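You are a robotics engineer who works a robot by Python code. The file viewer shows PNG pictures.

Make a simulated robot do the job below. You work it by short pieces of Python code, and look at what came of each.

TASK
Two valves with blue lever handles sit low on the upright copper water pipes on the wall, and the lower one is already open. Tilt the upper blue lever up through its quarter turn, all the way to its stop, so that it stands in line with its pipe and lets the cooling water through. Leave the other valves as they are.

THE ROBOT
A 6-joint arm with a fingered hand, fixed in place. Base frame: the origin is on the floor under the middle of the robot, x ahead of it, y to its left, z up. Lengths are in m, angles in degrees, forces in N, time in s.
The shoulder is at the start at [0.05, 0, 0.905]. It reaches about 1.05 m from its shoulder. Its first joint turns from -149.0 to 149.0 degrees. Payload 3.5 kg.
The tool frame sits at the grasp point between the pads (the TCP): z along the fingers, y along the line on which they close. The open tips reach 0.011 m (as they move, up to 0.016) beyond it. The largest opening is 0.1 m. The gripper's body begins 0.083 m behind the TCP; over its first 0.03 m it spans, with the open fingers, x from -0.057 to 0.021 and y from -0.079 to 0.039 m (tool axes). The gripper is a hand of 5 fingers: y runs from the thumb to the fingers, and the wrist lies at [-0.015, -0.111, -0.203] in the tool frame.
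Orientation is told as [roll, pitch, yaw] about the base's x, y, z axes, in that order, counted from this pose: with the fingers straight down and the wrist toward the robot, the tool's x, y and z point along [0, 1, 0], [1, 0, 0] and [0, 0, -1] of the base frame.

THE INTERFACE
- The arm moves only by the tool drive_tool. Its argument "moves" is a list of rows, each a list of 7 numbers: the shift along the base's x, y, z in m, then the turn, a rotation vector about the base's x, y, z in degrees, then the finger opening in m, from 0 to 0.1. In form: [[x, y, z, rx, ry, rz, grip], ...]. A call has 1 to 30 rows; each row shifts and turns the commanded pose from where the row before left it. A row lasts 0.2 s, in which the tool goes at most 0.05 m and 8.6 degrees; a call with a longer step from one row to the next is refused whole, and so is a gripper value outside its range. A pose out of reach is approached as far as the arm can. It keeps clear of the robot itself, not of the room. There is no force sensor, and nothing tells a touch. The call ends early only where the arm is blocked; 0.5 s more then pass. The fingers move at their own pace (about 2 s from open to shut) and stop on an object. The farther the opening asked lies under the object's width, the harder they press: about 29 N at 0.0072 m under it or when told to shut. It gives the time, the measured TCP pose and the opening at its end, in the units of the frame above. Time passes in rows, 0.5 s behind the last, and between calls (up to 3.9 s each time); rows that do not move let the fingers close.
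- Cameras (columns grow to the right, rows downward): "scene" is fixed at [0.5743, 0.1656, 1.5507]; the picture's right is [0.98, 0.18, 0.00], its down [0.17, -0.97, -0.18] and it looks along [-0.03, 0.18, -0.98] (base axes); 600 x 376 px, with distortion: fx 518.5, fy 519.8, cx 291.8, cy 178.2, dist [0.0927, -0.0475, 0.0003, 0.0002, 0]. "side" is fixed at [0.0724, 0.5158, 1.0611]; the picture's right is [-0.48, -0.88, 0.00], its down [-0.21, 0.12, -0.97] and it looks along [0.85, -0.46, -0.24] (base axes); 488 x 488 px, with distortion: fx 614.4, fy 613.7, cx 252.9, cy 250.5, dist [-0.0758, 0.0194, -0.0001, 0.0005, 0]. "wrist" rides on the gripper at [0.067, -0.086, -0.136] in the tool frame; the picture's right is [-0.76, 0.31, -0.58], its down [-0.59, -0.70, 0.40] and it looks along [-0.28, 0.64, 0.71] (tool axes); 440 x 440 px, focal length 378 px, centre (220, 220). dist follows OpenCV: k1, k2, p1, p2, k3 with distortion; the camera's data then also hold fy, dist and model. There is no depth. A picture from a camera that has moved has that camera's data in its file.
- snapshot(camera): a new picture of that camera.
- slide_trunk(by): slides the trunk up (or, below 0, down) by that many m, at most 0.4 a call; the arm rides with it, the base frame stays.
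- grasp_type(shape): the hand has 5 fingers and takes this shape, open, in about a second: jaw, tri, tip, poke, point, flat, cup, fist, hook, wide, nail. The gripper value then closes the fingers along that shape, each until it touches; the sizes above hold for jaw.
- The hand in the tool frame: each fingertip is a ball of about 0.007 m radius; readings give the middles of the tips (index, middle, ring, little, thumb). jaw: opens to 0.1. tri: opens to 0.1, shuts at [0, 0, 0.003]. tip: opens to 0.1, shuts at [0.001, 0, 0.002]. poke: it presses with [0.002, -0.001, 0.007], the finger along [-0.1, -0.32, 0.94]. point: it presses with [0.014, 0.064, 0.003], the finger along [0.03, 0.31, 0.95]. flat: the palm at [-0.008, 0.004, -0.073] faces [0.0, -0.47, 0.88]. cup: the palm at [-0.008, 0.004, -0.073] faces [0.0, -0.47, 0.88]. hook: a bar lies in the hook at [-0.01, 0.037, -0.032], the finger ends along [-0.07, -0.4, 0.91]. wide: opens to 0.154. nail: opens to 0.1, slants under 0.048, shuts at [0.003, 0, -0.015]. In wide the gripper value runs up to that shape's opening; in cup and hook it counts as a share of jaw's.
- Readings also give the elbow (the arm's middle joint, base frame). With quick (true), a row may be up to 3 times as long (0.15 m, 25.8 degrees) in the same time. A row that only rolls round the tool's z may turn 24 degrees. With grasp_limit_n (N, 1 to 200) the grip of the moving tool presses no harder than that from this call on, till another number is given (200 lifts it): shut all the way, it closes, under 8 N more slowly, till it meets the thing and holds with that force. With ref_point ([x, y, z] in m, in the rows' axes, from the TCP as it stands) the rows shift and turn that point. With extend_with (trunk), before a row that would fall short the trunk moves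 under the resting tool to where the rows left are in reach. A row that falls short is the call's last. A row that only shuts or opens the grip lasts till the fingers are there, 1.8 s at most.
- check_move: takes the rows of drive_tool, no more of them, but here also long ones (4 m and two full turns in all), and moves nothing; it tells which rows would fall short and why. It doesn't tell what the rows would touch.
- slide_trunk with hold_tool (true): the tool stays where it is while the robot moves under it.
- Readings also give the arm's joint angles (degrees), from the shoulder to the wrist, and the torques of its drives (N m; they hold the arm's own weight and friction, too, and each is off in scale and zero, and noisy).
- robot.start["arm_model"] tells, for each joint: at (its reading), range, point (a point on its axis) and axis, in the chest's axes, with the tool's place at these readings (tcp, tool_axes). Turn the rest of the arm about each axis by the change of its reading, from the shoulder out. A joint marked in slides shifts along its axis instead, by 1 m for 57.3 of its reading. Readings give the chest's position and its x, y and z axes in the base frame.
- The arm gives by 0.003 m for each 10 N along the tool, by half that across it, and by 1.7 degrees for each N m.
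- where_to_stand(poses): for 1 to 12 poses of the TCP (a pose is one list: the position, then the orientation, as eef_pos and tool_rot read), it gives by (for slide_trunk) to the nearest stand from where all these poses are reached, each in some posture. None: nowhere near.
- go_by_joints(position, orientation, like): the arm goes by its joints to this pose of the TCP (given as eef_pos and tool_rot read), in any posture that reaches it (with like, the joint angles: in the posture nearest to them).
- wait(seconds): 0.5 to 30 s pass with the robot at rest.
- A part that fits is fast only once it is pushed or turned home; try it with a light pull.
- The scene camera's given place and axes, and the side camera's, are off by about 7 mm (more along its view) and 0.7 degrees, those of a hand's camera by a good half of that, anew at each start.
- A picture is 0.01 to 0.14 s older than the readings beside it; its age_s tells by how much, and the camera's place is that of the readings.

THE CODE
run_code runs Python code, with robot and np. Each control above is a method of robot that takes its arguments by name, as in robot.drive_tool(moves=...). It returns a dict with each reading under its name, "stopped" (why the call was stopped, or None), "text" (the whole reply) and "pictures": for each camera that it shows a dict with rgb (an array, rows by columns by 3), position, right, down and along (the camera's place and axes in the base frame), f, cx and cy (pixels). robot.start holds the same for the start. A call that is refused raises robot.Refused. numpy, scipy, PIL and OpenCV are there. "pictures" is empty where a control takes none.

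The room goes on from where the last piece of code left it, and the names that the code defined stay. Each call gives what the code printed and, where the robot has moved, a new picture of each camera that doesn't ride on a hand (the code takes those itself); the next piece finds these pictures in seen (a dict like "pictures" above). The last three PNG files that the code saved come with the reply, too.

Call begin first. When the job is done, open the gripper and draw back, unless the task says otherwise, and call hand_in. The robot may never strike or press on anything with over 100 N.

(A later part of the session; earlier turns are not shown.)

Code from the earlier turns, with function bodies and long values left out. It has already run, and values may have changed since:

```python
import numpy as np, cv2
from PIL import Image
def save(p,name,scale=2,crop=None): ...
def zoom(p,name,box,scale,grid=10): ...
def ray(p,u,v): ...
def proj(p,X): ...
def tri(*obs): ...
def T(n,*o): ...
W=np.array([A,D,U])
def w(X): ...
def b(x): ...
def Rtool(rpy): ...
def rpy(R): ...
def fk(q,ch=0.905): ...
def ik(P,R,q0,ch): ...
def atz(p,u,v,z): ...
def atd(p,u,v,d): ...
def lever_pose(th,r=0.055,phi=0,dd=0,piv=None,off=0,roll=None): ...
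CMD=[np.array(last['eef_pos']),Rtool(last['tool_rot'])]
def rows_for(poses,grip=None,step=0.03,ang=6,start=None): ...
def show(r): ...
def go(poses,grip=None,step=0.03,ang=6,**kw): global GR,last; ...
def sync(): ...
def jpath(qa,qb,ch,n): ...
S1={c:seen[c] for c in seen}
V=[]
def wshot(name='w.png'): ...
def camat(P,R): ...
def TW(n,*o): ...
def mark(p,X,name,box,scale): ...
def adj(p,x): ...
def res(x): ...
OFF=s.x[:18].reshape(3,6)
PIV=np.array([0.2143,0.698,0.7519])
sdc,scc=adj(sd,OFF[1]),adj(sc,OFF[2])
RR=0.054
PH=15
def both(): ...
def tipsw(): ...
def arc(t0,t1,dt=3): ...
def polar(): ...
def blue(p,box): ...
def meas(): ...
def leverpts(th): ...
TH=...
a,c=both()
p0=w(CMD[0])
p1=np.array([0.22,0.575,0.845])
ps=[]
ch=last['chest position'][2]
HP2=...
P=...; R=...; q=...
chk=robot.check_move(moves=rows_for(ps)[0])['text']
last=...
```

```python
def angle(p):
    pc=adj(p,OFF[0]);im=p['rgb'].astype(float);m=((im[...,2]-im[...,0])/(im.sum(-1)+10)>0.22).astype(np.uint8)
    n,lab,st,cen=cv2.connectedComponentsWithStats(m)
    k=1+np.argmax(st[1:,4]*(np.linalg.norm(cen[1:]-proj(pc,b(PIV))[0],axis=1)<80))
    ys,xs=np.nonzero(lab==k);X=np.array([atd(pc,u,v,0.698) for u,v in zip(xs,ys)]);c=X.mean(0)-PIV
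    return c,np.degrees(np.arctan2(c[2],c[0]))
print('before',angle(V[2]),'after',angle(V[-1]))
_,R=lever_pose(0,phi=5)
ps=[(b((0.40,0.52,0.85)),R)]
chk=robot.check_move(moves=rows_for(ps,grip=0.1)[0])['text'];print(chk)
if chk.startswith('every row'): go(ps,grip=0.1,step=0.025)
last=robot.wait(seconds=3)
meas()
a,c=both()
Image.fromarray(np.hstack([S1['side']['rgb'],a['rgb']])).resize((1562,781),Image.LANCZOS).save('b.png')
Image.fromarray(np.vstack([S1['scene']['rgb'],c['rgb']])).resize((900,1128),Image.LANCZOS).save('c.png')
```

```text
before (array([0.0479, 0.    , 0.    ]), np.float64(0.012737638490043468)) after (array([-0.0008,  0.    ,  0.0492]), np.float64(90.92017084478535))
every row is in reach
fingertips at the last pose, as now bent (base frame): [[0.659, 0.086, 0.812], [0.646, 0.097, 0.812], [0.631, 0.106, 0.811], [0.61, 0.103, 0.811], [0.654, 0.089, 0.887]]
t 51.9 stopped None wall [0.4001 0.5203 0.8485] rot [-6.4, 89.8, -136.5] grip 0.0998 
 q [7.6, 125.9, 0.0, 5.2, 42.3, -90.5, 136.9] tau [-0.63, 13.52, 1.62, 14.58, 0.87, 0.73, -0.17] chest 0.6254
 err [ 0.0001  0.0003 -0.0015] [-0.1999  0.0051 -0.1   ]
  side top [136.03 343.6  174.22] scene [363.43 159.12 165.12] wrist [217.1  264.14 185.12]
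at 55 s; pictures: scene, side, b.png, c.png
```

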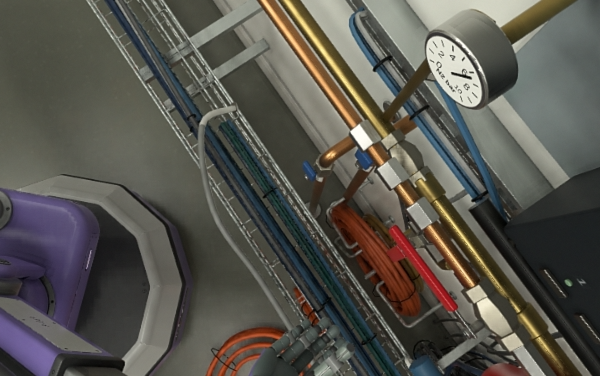

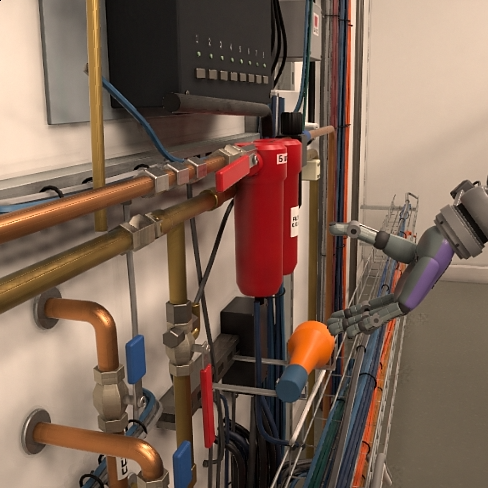

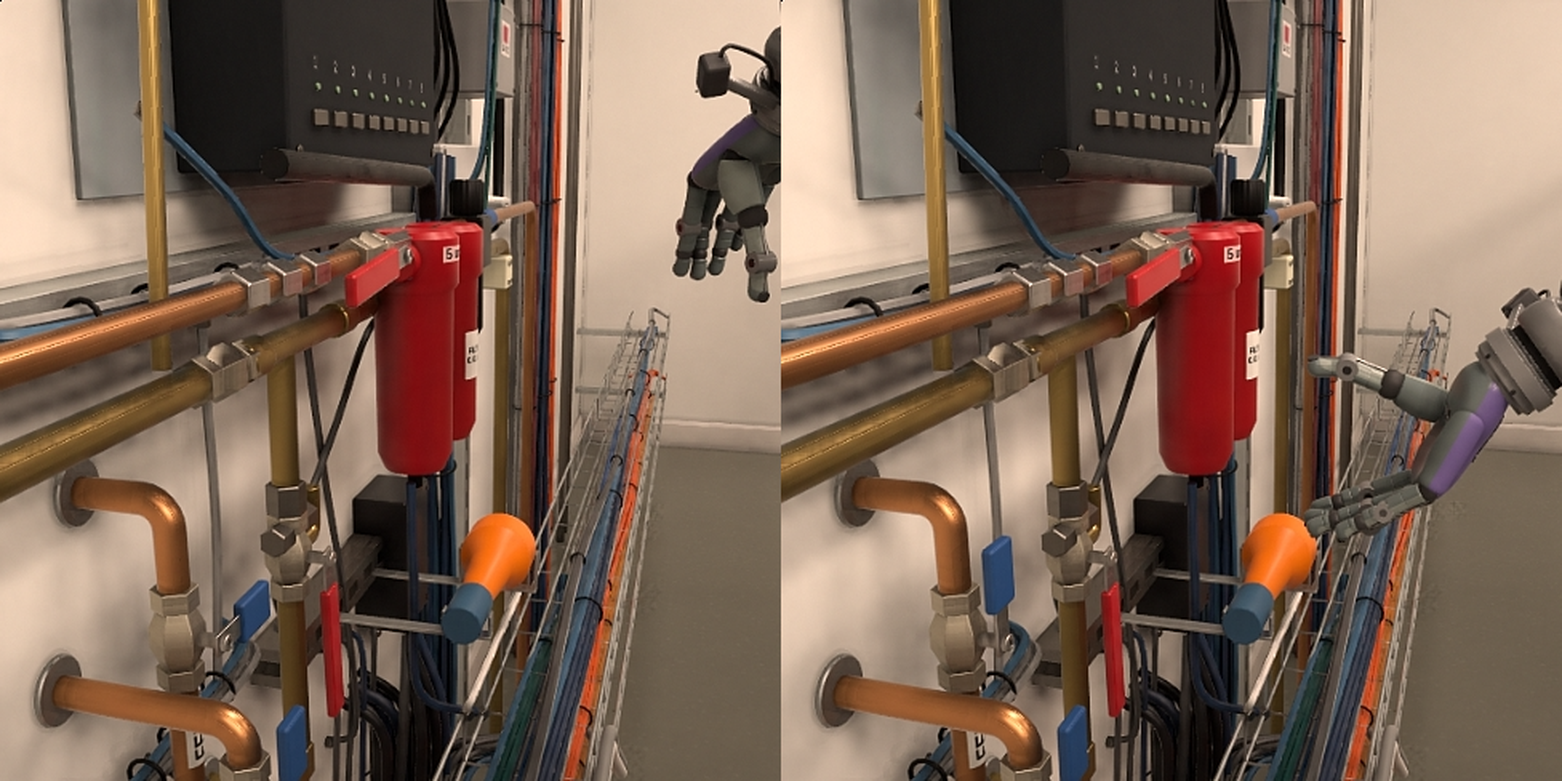

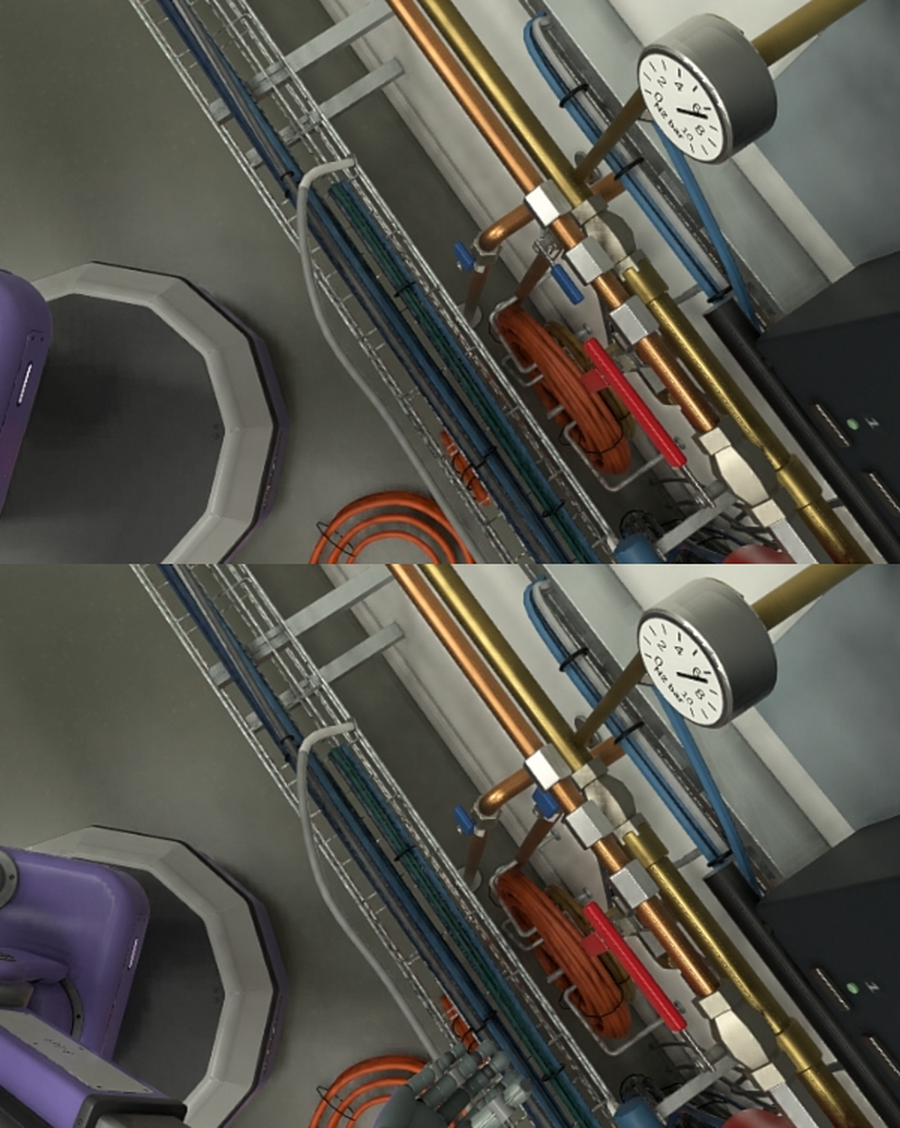

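Request:
hand_in()

```text
Handed in.
```

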